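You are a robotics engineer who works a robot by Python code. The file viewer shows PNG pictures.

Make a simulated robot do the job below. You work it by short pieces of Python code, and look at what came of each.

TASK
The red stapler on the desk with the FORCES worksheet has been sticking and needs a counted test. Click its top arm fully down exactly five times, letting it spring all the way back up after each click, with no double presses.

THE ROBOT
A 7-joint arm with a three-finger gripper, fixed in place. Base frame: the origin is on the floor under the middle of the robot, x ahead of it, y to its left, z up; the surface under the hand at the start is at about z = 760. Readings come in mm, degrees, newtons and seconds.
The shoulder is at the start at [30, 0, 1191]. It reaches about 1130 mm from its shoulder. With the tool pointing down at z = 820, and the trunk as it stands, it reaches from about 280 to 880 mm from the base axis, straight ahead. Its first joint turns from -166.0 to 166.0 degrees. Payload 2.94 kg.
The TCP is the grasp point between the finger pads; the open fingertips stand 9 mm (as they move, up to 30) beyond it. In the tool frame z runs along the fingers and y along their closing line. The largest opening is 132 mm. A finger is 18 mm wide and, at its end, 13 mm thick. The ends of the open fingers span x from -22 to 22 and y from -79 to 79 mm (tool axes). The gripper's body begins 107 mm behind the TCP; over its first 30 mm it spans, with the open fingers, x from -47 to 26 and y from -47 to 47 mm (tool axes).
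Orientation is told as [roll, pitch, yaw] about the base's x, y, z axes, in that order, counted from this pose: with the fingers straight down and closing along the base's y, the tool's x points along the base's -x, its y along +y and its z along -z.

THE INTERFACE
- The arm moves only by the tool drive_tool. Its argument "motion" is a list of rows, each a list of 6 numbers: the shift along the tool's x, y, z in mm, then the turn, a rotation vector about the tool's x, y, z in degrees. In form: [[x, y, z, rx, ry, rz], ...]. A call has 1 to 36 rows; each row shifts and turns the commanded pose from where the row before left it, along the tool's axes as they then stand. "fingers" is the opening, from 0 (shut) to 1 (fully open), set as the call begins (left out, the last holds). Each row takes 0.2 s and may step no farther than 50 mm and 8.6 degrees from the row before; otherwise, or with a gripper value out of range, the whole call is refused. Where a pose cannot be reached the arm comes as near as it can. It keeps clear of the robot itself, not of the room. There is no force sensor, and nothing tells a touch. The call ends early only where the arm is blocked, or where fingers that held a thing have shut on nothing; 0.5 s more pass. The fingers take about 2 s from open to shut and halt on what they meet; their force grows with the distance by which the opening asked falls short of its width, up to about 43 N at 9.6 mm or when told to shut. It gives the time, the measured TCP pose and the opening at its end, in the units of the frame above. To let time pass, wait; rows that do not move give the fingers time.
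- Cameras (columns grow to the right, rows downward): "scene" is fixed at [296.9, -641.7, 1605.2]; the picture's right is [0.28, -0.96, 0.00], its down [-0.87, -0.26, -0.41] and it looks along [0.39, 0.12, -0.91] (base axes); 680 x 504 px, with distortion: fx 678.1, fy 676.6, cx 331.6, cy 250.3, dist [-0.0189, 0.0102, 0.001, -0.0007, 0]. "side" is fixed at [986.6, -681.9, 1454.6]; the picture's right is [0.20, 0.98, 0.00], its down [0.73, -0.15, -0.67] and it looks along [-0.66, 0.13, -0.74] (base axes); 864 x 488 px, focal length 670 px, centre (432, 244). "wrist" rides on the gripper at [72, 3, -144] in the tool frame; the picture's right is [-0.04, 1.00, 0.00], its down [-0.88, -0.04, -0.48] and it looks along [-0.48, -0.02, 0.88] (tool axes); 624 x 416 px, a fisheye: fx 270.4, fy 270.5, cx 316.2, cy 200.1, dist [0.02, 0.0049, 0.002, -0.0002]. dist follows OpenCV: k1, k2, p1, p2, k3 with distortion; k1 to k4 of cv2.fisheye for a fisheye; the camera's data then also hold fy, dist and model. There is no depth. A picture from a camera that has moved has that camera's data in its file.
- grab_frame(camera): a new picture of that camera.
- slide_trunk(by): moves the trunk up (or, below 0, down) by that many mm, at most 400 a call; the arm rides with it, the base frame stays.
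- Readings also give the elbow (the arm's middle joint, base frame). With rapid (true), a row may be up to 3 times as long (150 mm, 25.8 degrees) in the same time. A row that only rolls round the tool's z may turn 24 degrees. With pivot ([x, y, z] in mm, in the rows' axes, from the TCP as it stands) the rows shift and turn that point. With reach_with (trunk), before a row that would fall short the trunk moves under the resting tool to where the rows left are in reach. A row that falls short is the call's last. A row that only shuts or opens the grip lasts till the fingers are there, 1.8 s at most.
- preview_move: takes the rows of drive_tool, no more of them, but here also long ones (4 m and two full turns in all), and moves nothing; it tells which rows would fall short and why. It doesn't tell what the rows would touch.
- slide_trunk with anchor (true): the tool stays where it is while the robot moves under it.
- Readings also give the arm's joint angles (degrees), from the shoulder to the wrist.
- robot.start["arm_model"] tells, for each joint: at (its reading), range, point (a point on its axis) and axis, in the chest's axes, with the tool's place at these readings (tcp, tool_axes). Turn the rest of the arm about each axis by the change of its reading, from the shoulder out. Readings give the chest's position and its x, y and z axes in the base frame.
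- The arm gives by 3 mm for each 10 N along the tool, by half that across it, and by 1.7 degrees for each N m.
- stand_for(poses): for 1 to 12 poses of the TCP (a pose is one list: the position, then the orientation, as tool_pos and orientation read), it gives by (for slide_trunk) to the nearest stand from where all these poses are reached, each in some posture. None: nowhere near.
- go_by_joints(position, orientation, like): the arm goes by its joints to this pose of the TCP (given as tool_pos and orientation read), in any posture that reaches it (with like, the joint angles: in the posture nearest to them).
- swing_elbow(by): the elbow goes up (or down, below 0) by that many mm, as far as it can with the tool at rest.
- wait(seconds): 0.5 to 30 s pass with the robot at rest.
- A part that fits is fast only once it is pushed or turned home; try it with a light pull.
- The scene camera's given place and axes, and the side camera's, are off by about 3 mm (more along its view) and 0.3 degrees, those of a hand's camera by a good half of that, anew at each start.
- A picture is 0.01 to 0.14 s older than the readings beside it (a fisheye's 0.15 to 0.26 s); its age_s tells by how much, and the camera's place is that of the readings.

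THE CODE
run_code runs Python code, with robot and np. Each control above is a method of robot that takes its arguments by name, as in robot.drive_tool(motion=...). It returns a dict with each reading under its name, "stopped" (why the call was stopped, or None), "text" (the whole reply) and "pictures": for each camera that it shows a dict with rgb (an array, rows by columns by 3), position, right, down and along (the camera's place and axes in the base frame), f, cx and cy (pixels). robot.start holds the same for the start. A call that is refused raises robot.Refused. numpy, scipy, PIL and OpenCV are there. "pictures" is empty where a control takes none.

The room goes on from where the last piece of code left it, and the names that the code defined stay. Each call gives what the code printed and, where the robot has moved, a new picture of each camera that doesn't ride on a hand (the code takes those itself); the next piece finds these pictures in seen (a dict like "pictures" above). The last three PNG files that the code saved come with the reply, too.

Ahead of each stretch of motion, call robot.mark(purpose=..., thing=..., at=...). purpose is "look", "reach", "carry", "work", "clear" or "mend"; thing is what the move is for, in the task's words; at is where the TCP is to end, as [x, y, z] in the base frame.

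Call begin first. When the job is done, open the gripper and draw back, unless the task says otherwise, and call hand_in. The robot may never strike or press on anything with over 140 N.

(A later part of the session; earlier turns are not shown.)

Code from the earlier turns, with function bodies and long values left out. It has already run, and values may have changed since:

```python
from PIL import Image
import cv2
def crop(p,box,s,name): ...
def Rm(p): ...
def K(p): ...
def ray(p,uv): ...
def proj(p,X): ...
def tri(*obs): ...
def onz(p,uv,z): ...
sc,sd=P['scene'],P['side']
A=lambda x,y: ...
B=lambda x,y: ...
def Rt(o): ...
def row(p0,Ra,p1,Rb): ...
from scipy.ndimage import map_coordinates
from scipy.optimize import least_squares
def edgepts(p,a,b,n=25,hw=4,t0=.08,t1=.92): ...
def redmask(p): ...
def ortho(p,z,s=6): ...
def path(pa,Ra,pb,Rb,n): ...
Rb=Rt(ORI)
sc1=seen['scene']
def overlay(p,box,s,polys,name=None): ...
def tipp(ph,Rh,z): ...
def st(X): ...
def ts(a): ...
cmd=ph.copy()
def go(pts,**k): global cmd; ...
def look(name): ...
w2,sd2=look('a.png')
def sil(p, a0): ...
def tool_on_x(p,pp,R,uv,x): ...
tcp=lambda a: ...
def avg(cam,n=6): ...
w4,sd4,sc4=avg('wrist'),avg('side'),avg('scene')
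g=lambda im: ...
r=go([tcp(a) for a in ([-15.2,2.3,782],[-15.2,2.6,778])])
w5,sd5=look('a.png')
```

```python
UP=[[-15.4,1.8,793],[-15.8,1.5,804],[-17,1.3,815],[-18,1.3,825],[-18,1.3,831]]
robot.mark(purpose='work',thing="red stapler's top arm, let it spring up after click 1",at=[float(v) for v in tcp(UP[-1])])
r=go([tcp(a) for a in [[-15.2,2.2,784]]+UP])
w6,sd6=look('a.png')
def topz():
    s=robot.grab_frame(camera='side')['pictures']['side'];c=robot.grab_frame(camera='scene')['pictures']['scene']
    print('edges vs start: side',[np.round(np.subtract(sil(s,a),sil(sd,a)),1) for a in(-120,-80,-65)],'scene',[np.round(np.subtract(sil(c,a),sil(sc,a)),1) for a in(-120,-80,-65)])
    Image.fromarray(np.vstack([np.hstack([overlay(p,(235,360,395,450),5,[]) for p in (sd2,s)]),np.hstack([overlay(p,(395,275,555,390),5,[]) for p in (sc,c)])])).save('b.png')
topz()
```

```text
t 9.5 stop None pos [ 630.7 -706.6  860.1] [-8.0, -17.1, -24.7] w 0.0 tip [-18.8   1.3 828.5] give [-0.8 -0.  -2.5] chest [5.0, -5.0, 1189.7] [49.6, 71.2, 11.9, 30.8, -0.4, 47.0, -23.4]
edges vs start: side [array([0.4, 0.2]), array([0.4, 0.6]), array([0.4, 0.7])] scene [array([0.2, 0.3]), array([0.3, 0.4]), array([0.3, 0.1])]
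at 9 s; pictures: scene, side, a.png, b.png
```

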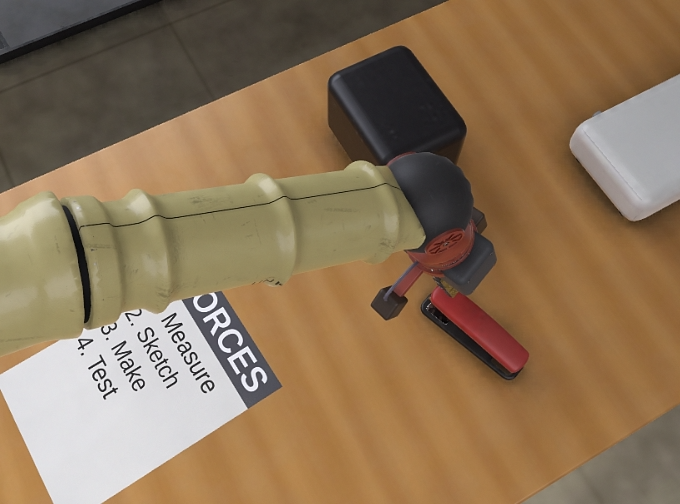

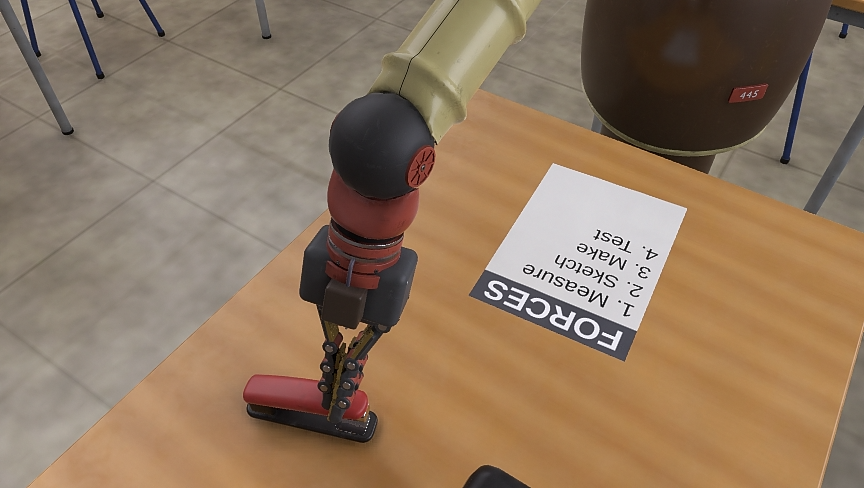

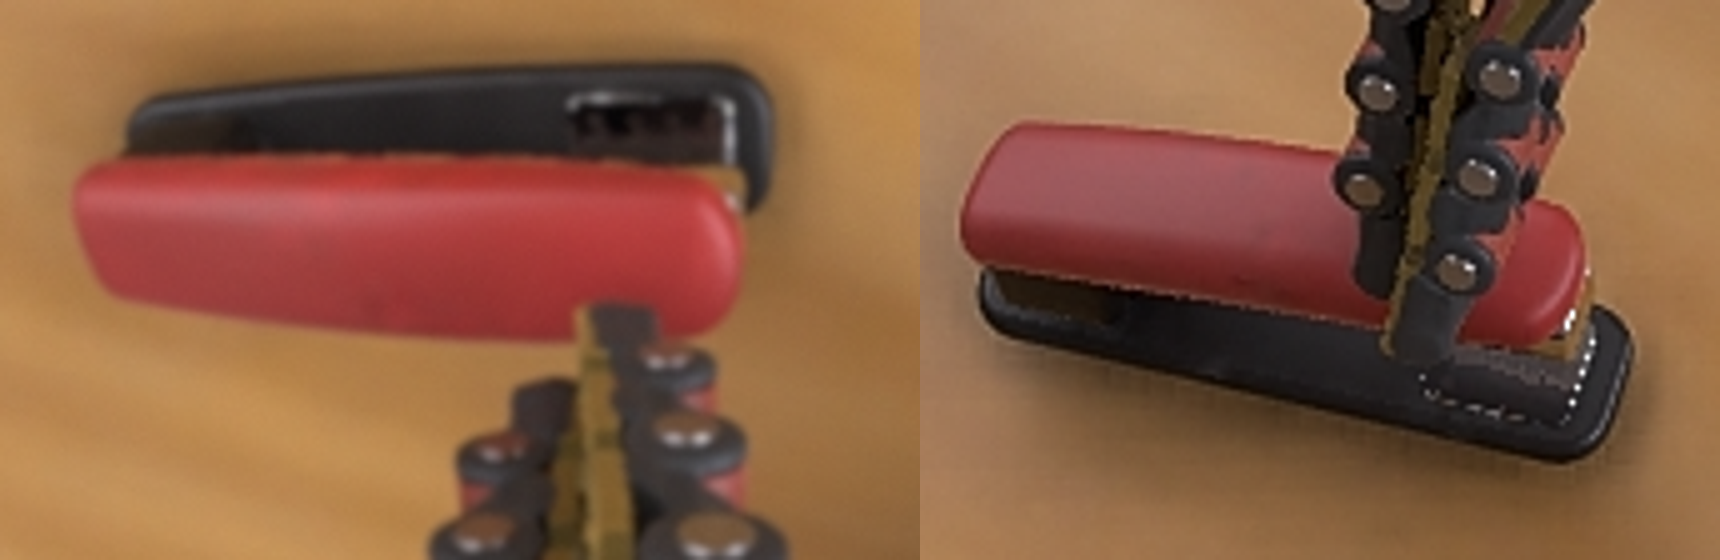

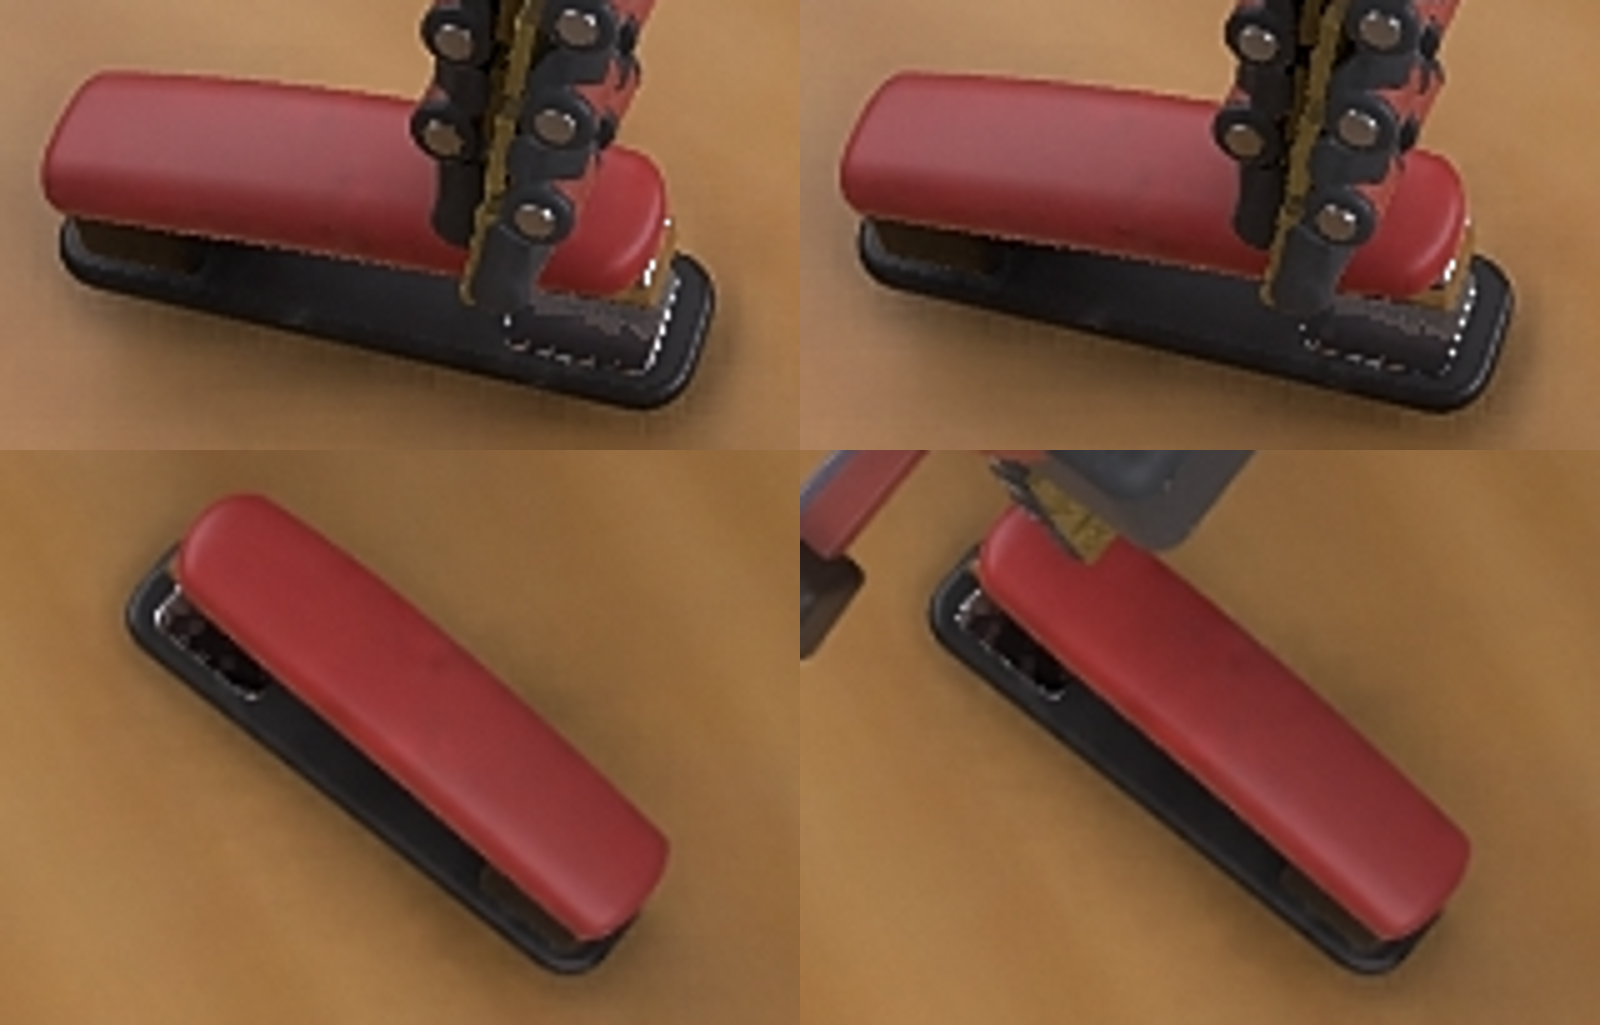

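```python
DOWN=[[-17.8,1.3,824],[-17.2,1.3,814],[-16,1.4,803],[-15.3,1.7,793],[-15.1,2.0,786]]
UP=[[-15.3,1.7,793],[-15.8,1.5,804],[-17,1.3,816],[-17.8,1.3,827],[-17.8,1.3,833]]
clicks=1
def click():
    global clicks
    n=clicks+1
    robot.mark(purpose='work',thing=f"red stapler's top arm, click {n}",at=[float(v) for v in tcp(DOWN[-1])])
    r=go([tcp(a) for a in DOWN]);look('c.png')
    assert r['stopped'] is None and abs(r['tool_pos'][2]-832.5)<1.2,'check the press'
    clicks=n
    robot.mark(purpose='work',thing=f"red stapler's top arm, let it spring up after click {n}",at=[float(v) for v in tcp(UP[-1])])
    r=go([tcp(a) for a in UP]);look('a.png');topz();print('clicks',clicks)
click()
```

```text
t 10.8 stop None pos [ 634.1 -704.7  833.7] [-8.0, -17.0, -24.8] w 0.0 tip [-15.5   3.4 802.2] give [-0.5  1.5 16.1] chest [2.7, -0.1, 1189.8] [49.3, 77.2, 9.2, 26.8, -0.6, 48.0, -22.9]
Traceback (most recent call last):
  File "code15", line 14, in <module>
    click()
    ~~~~~^^
  File "code15", line 10, in click
    assert r['stopped'] is None and abs(r['tool_pos'][2]-832.5)<1.2,'check the press'
           ^^^^^^^^^^^^^^^^^^^^^^^^^^^^^^^^^^^^^^^^^^^^^^^^^^^^^^^^
AssertionError: check the press
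at 11 s; pictures: scene, side, c.png
```

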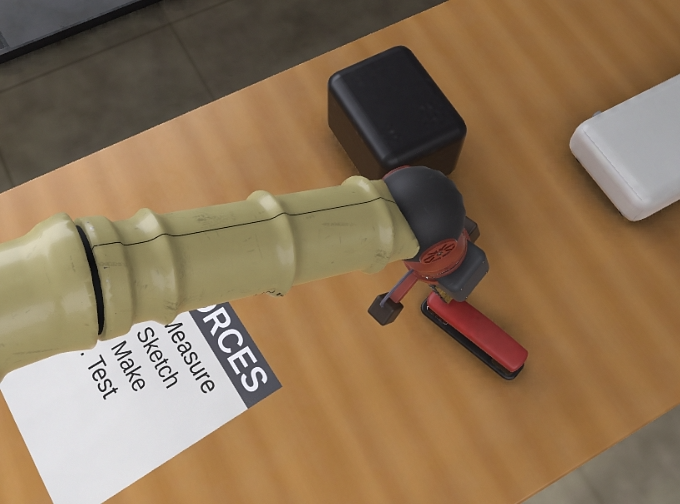

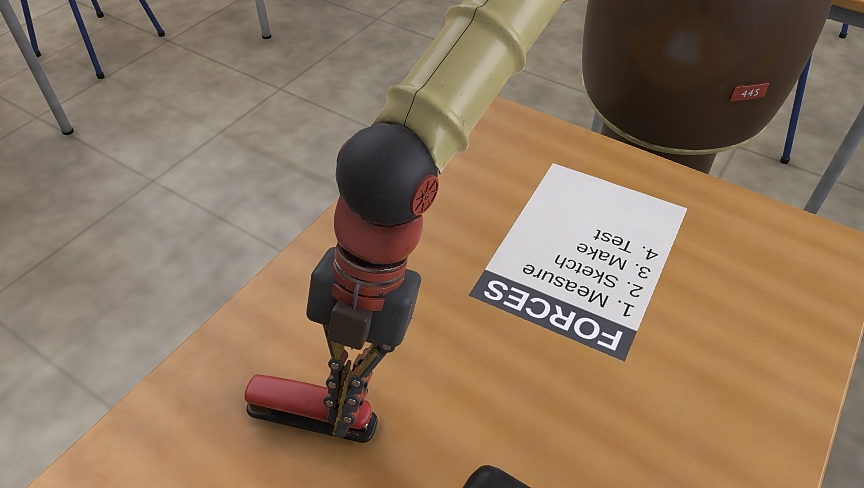

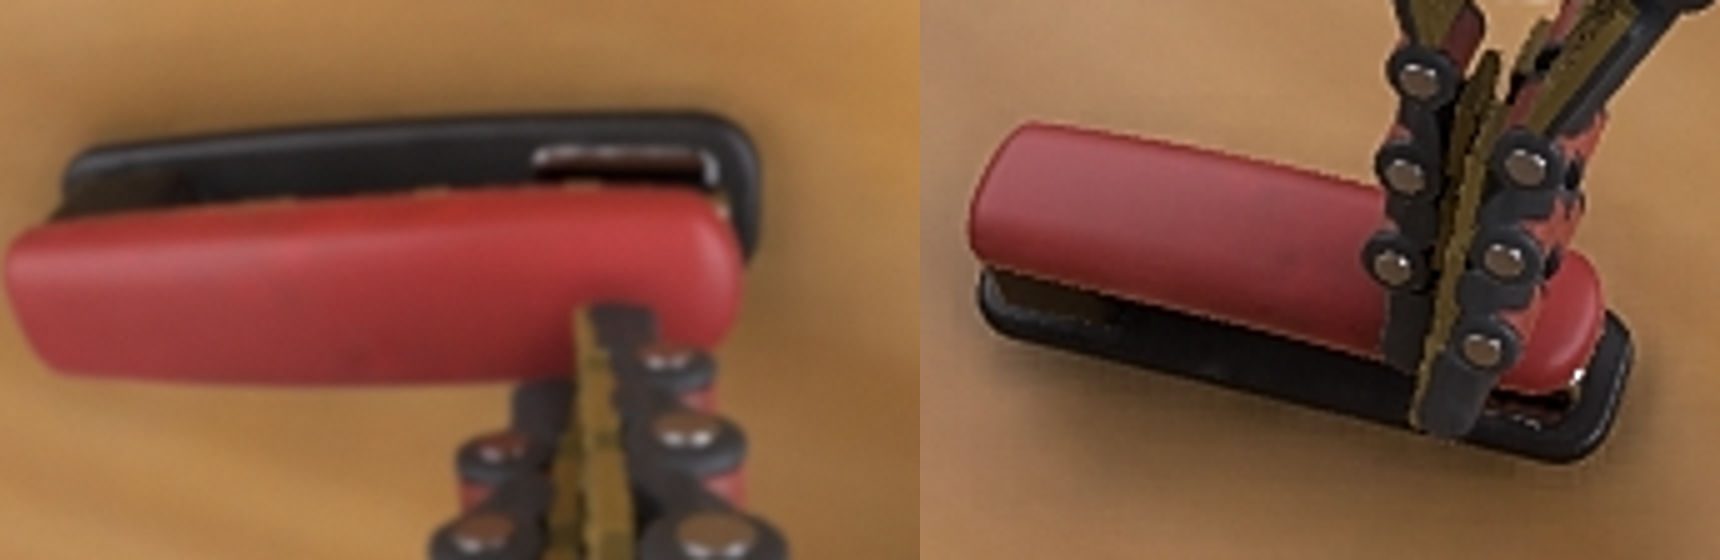

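```python
def height(s,c):
    # drop of the top arm at ax=-65, free of any sideways shift of the stapler
    A_=np.arange(-75,-58,2.)
    ds=np.mean([np.subtract(sil(s,a),sil(sd,a)) for a in A_]);dc=np.mean([np.subtract(sil(c,a),sil(sc,a)) for a in A_])
    return round((ds-dc)/(0.5+0.397),2)
w7,sd7,sc7=avg('wrist'),avg('side'),avg('scene')
print('drop mid-arm click1',height(sd4,sc4),'click2',height(sd7,sc7))
Image.fromarray(g(np.hstack([overlay(p,(295,75,370,150),11,[]) for p in (w5,w7)]))).save('a.png')
Image.fromarray(g(np.hstack([overlay(p,(325,385,385,445),13,[]) for p in (sd5,sd7)]))).save('b.png')
```

```text
drop mid-arm click1 9.26 click2 9.3
at 11 s; pictures: a.png, b.png
```

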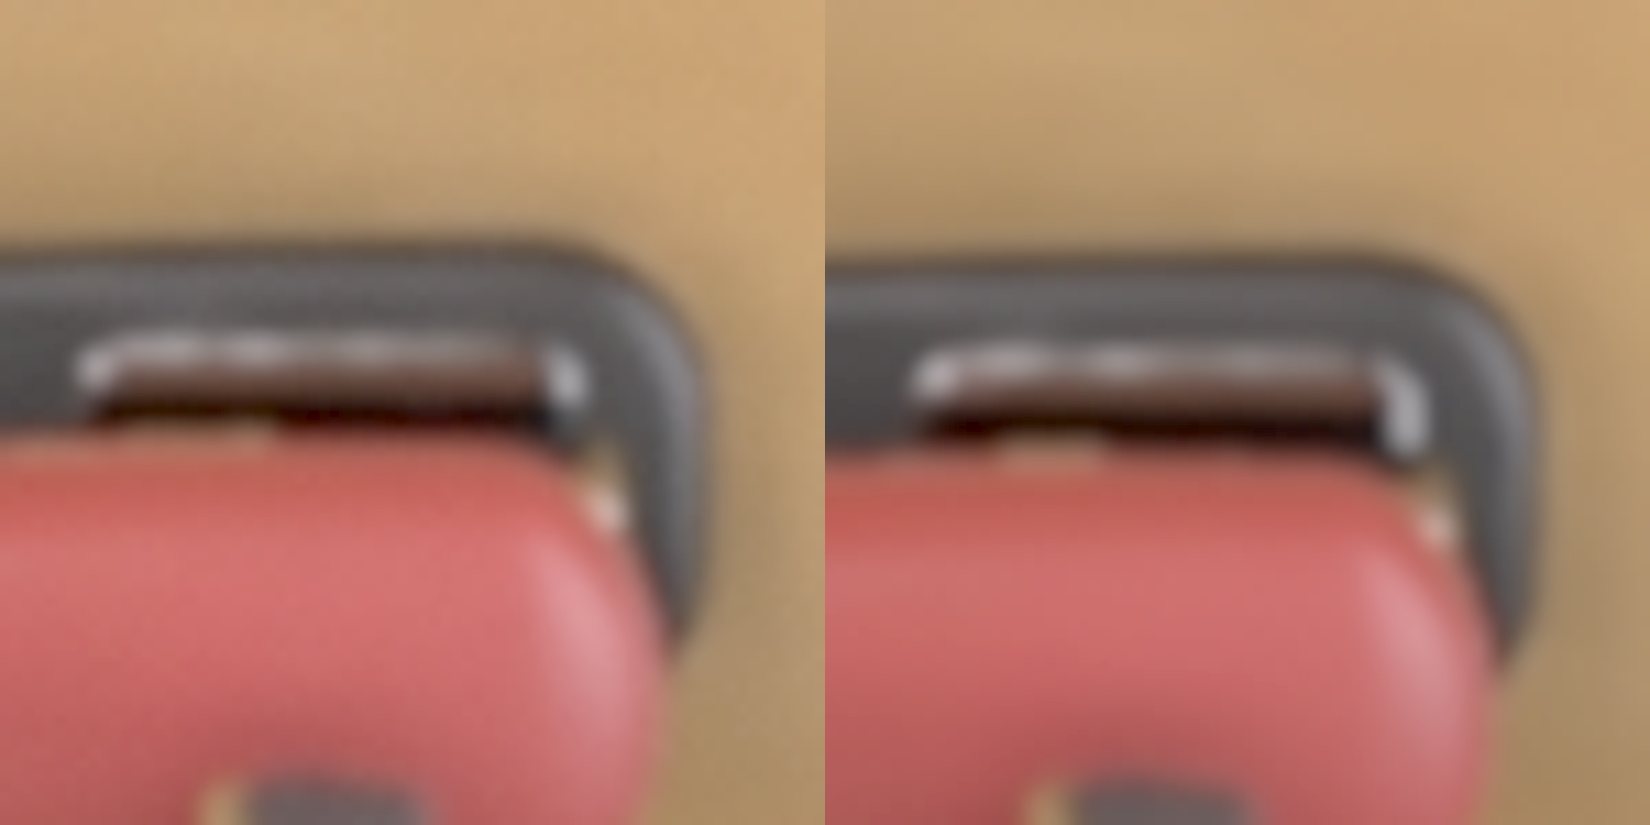

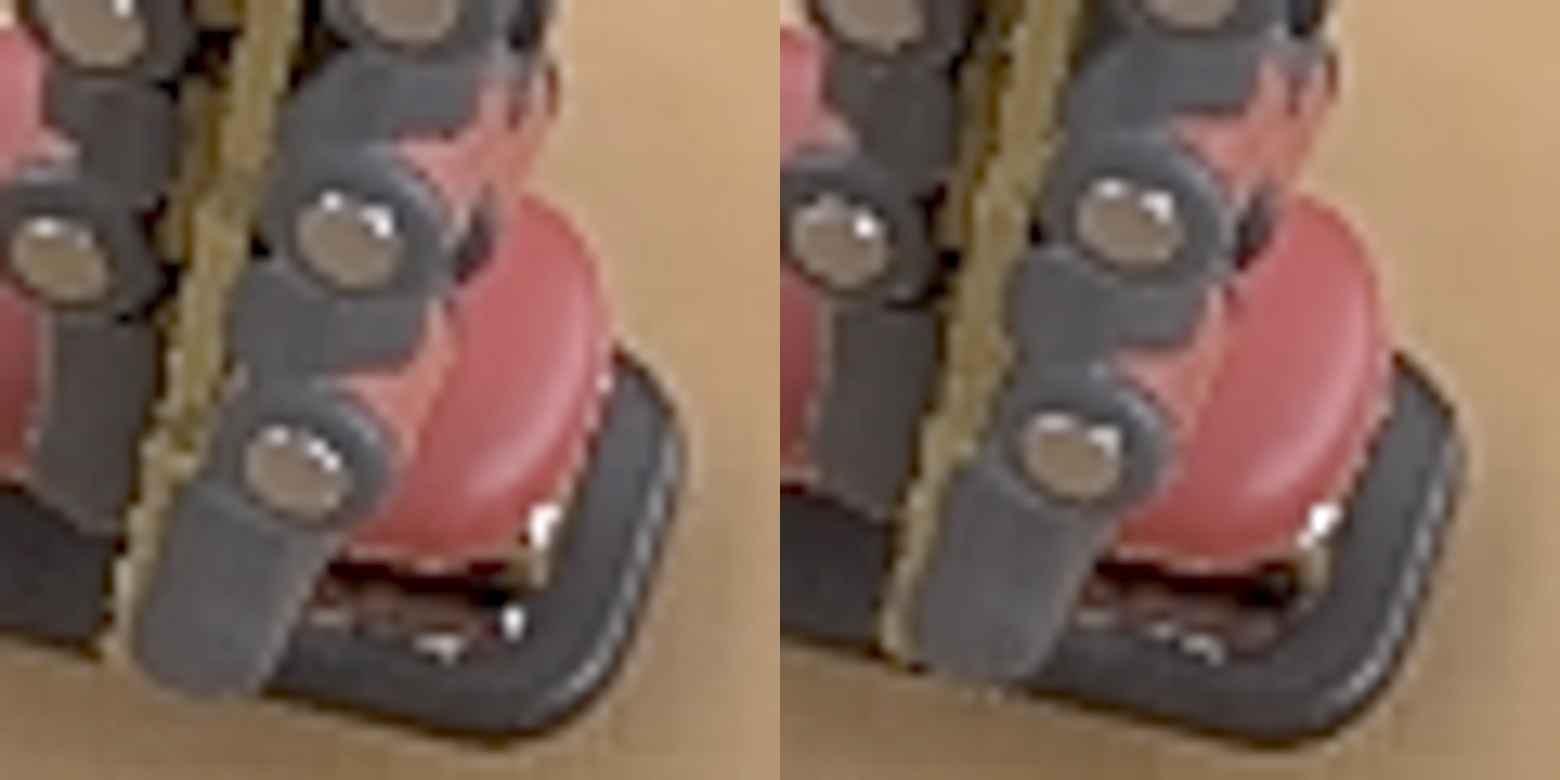

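```python
clicks=2
def drop(): return height(robot.grab_frame(camera='side')['pictures']['side'],robot.grab_frame(camera='scene')['pictures']['scene'])
def release():
    robot.mark(purpose='work',thing=f"red stapler's top arm, let it spring up after click {clicks}",at=[float(v) for v in tcp(UP[-1])])
    r=go([tcp(a) for a in UP]);d=drop();print('up after',clicks,'drop',d);look('a.png')
    assert r['stopped'] is None and abs(d)<.4,'check the return'
def press():
    global clicks
    robot.mark(purpose='work',thing=f"red stapler's top arm, click {clicks+1}",at=[float(v) for v in tcp(DOWN[-1])])
    r=go([tcp(a) for a in DOWN]);d=drop();print('down',clicks+1,'drop',d);look('c.png')
    assert r['stopped'] is None and d>8.95,'check the press'
    clicks+=1
release();press();release()
```

```text
t 12.3 stop None pos [ 632.4 -706.4  863.8] [-8.1, -17.1, -24.7] w 0.0 tip [-17.9   2.7 832.2] give [-0.   1.4 -0.8] chest [5.5, -4.9, 1190.7] [49.5, 71.0, 11.6, 31.1, -0.4, 47.1, -23.4]
up after 2 drop 0.35
t 13.6 stop None pos [ 633.8 -705.3  833.2] [-8.3, -17.1, -24.6] w 0.0 tip [-16.4   3.5 801.6] give [-1.1  1.5 15.6] chest [2.5, -1.2, 1189.6] [49.3, 76.5, 9.6, 27.6, -0.7, 47.2, -22.9]
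down 3 drop 9.32
t 14.9 stop None pos [ 632.3 -705.9  864.2] [-8.1, -17.2, -24.7] w 0.0 tip [-17.5   2.5 832.6] give [ 0.4  1.1 -0.4] chest [5.6, -5.6, 1191.4] [49.6, 71.1, 11.3, 31.2, -0.4, 47.1, -23.4]
up after 3 drop 0.43
Traceback (most recent call last):
  File "code17", line 14, in <module>
    release();press();release()
                      ~~~~~~~^^
  File "code17", line 7, in release
    assert r['stopped'] is None and abs(d)<.4,'check the return'
           ^^^^^^^^^^^^^^^^^^^^^^^^^^^^^^^^^^
AssertionError: check the return
at 15 s; pictures: scene, side, c.png, a.png
```

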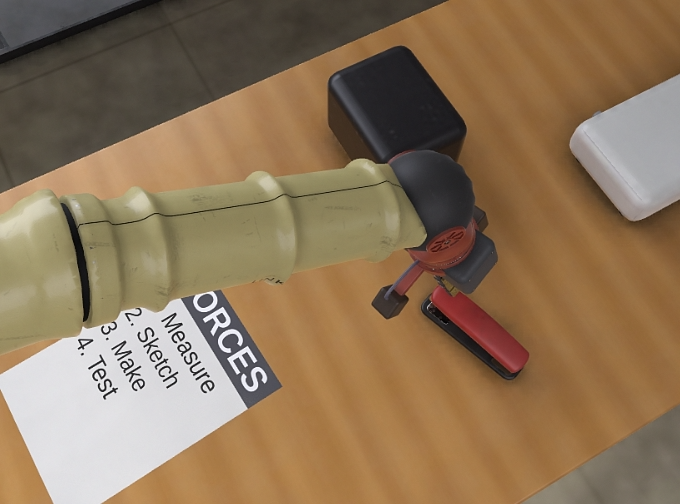

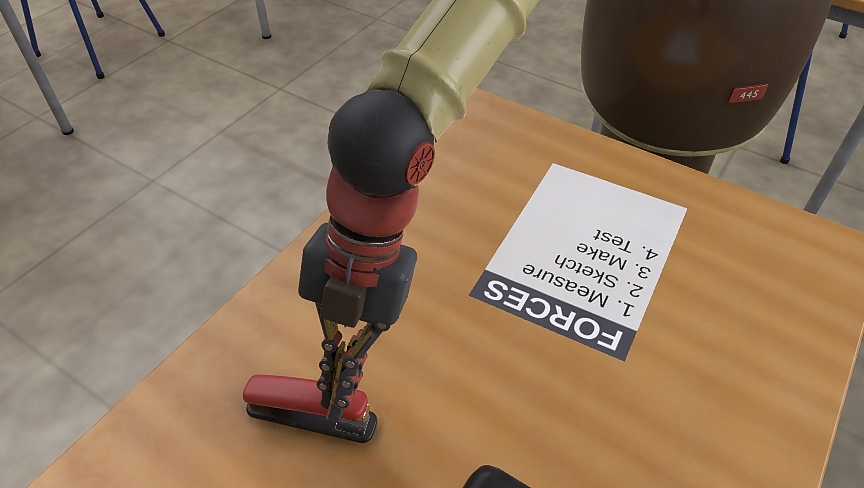

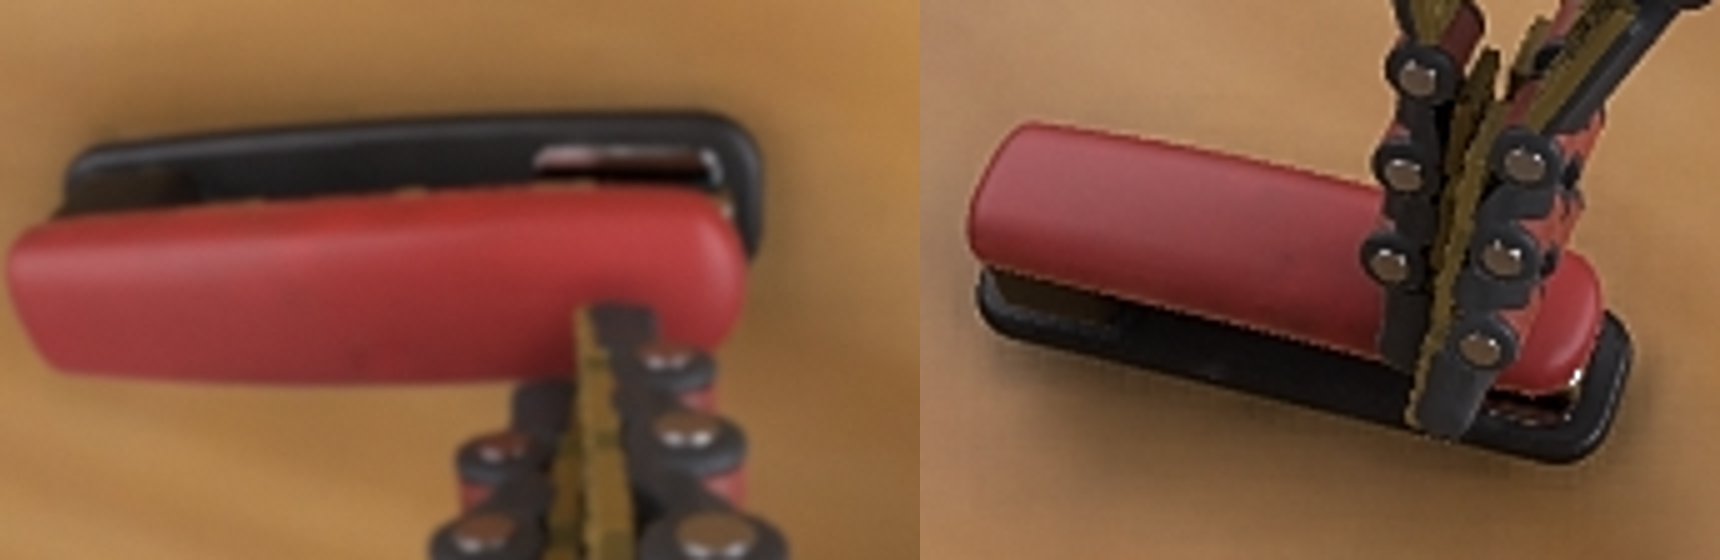

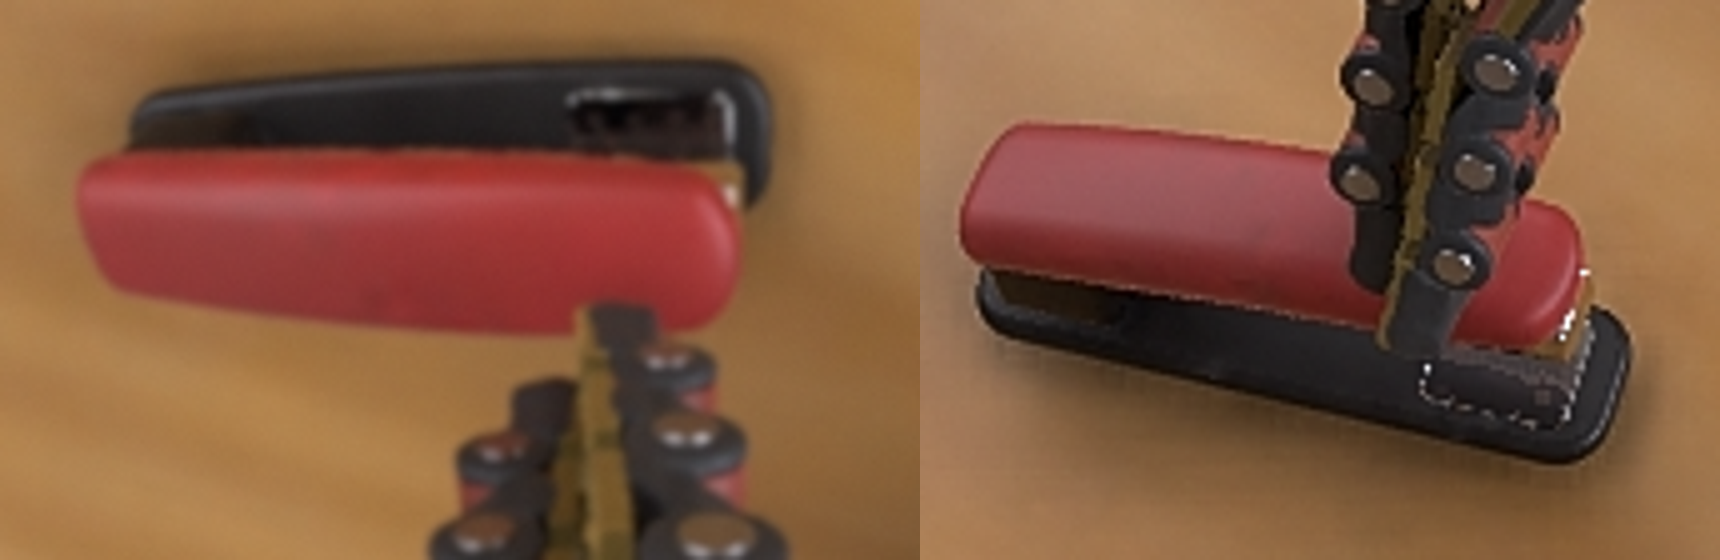

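```python
def shift(a,b,box):
    ys,xs=np.mgrid[box[1]:box[3],box[0]:box[2]];A_=cv2.GaussianBlur(a['rgb'].astype(float),(0,0),.9);B_=cv2.GaussianBlur(b['rgb'].astype(float),(0,0),.9)
    f=lambda q:np.concatenate([(map_coordinates(B_[...,c],[ys+q[1],xs+q[0]],order=1)*q[2]-A_[ys,xs,c]).ravel() for c in range(3)])
    return least_squares(f,[.1,.1,1],loss='soft_l1',f_scale=4).x[:2].round(2)
def chk(ref):
    s=avg('side',4)
    print('nose',shift(ref,s,(353,386,367,398)),shift(ref,s,(348,408,362,421)),'base front',shift(ref,s,(360,432,380,446)),shift(ref,s,(371,408,382,430)))
chk(sd2);print(drop(),drop(),'untouched reference',height(sd2,sc1))
```

```text
nose [-1.09  0.39] [-0.73  0.77] base front [-0.8   0.75] [-0.67  0.71]
0.4 0.35 untouched reference 0.17
at 15 s; pictures: none, as the robot has not moved
```

```python
def release():
    robot.mark(purpose='work',thing=f"red stapler's top arm, let it spring up after click {clicks}",at=[float(v) for v in tcp(UP[-1])])
    r=go([tcp(a) for a in UP]);d=drop();print('up after',clicks,'drop',d);look('a.png');chk(sd2)
    assert r['stopped'] is None and abs(d)<.7,'check the return'
assert clicks==3
press();release();press();release();print('clicks',clicks)
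```

```text
t 16.3 stop None pos [ 634.  -702.7  832.9] [-8.2, -17.1, -24.8] w 0.0 tip [-13.9   2.5 801.3] give [ 1.3  0.5 15.3] chest [2.8, 0.4, 1189.0] [49.2, 76.8, 9.2, 27.6, -0.7, 47.4, -22.8]
down 4 drop 9.2
t 17.7 stop None pos [ 631.5 -708.1  863. ] [-8.2, -17.1, -24.7] w 0.0 tip [-19.8   2.7 831.4] give [-2.   1.3 -1.6] chest [6.5, -4.9, 1190.6] [49.6, 71.9, 10.7, 30.8, -0.4, 47.4, -23.4]
up after 4 drop 0.14
nose [-0.99  0.8 ] [-0.98  0.9 ] base front [-0.81  0.87] [-0.75  0.84]
t 19.1 stop None pos [ 634.1 -704.   832.8] [-8.0, -17.1, -24.8] w 0.0 tip [-14.9   3.2 801.2] give [ 0.2  1.2 15.2] chest [3.5, -0.8, 1190.9] [49.3, 77.2, 8.8, 27.4, -0.5, 47.6, -22.9]
down 5 drop 9.32
t 20.6 stop None pos [ 631.5 -705.2  863.3] [-8.1, -17.1, -24.7] w 0.0 tip [-17.2   1.4 831.7] give [ 0.6  0.1 -1.3] chest [6.7, -5.5, 1190.9] [49.5, 71.3, 10.9, 31.6, -0.4, 47.0, -23.4]
up after 5 drop 0.12
nose [-0.53  0.99] [-1.11  0.93] base front [-1.16  0.98] [-0.93  0.93]
clicks 5
at 21 s; pictures: scene, side, c.png, a.png
```

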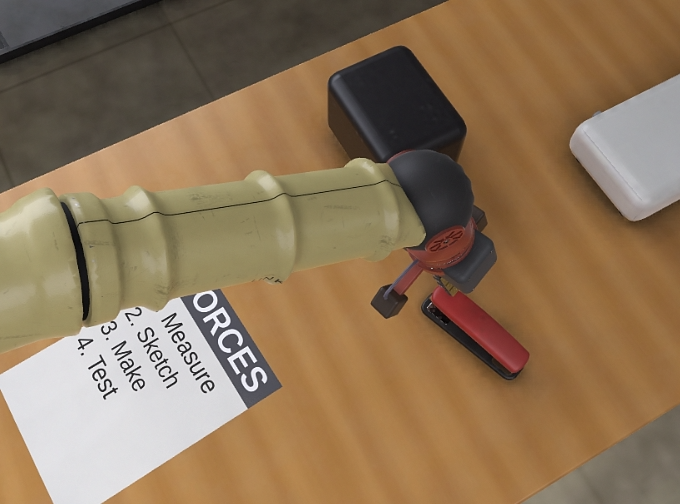

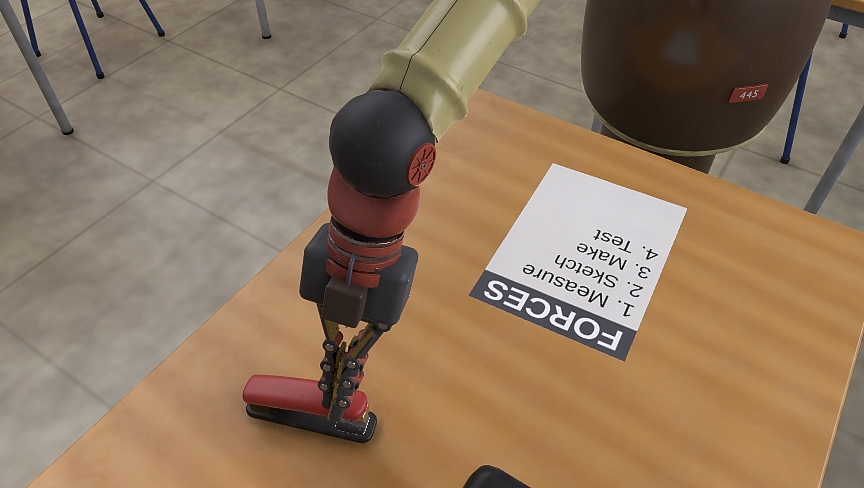

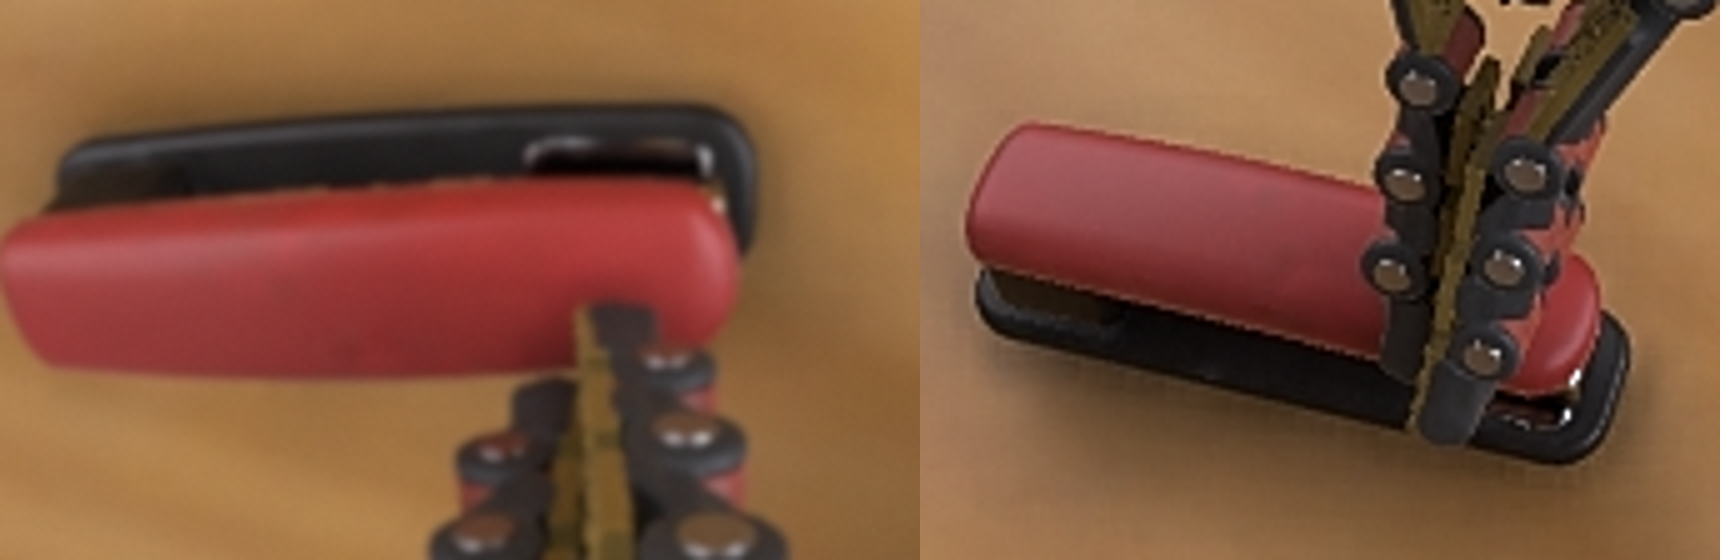

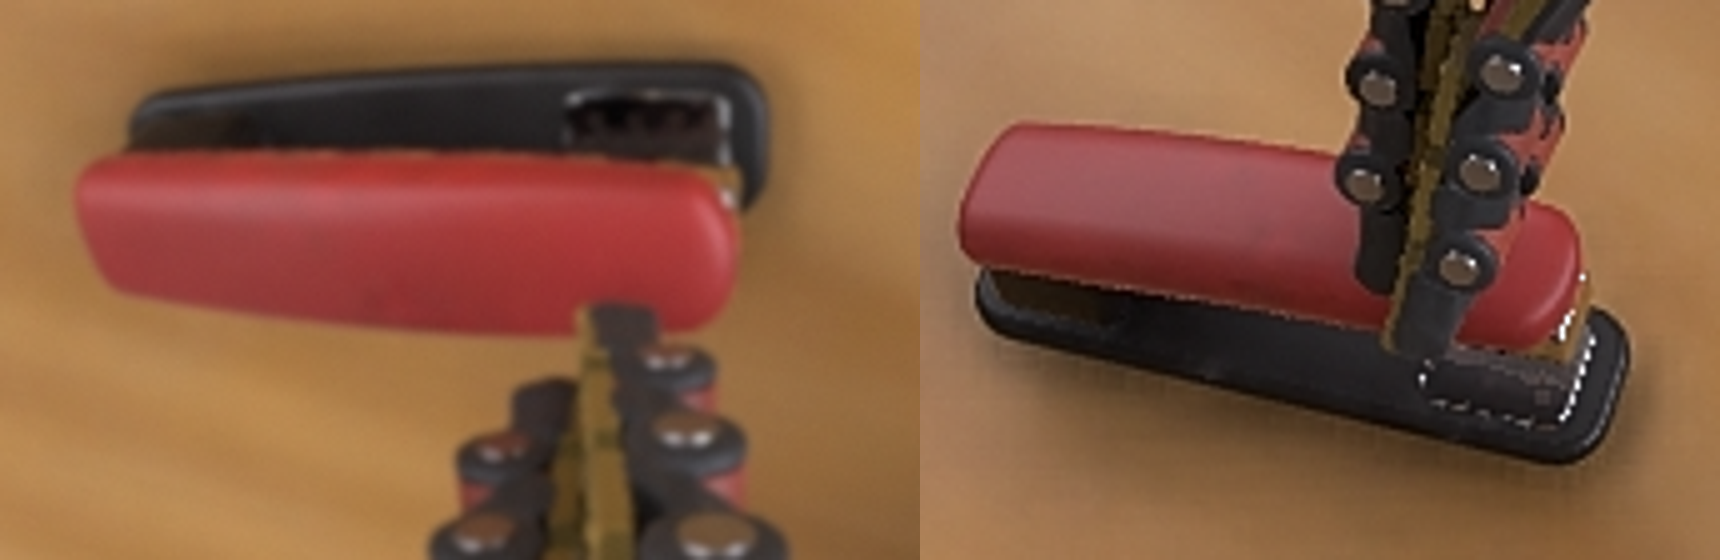

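```python
steps=[10,18,24,26,26,22,17,11,6]
end=cmd-Rb[:,2]*sum(steps)
robot.mark(purpose='clear',thing='red stapler',at=[float(v) for v in end])
r=robot.drive_tool(motion=[[0,0,-s,0,0,0] for s in steps],fingers=1)
print(r['text'],drop());chk(sd)
```

```text
clock: 22.9
tool_pos: [598.5, -665.2, 1015.1]
orientation: [-8.0, -17.4, -24.7]
gripper_width: 131.4
joint angles: [49.5, 47.6, 17.0, 48.9, -0.1, 47.1, -23.6]
elbow: [279.6, -290.4, 1403.3]
joints allow a turn about the tool's z of: [190.0, -140.0]
trunk travel left (down, up): [-255.0, 285.0]
chest position: [6.2, -5.0, 1190.9]
chest axes: [[1.0, 0.0, -0.0046], [0.0, 1.0, 0.004], [0.0046, -0.004, 1.0]] -0.19
nose [-0.78  1.02] [-1.1   0.96] base front [-1.14  0.98] [-0.92  0.94]
at 23 s; pictures: scene, side
```

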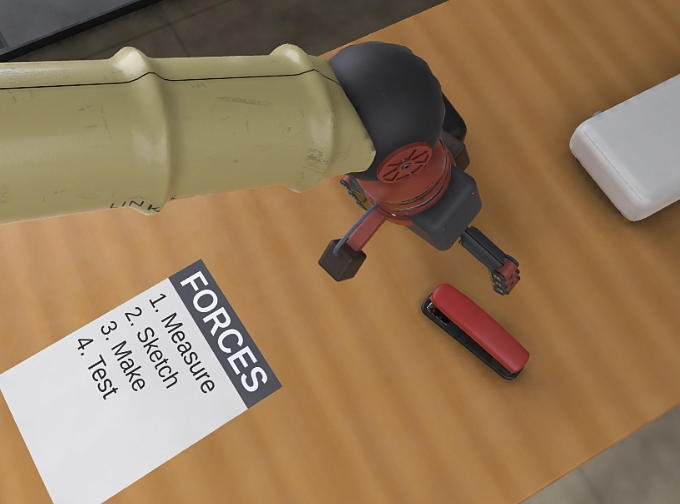

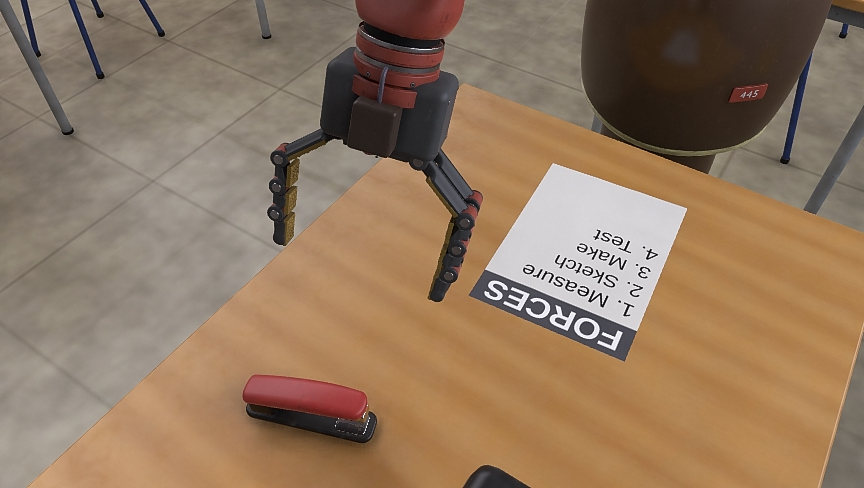

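Request:
hand_in()

```text
Handed in.
```

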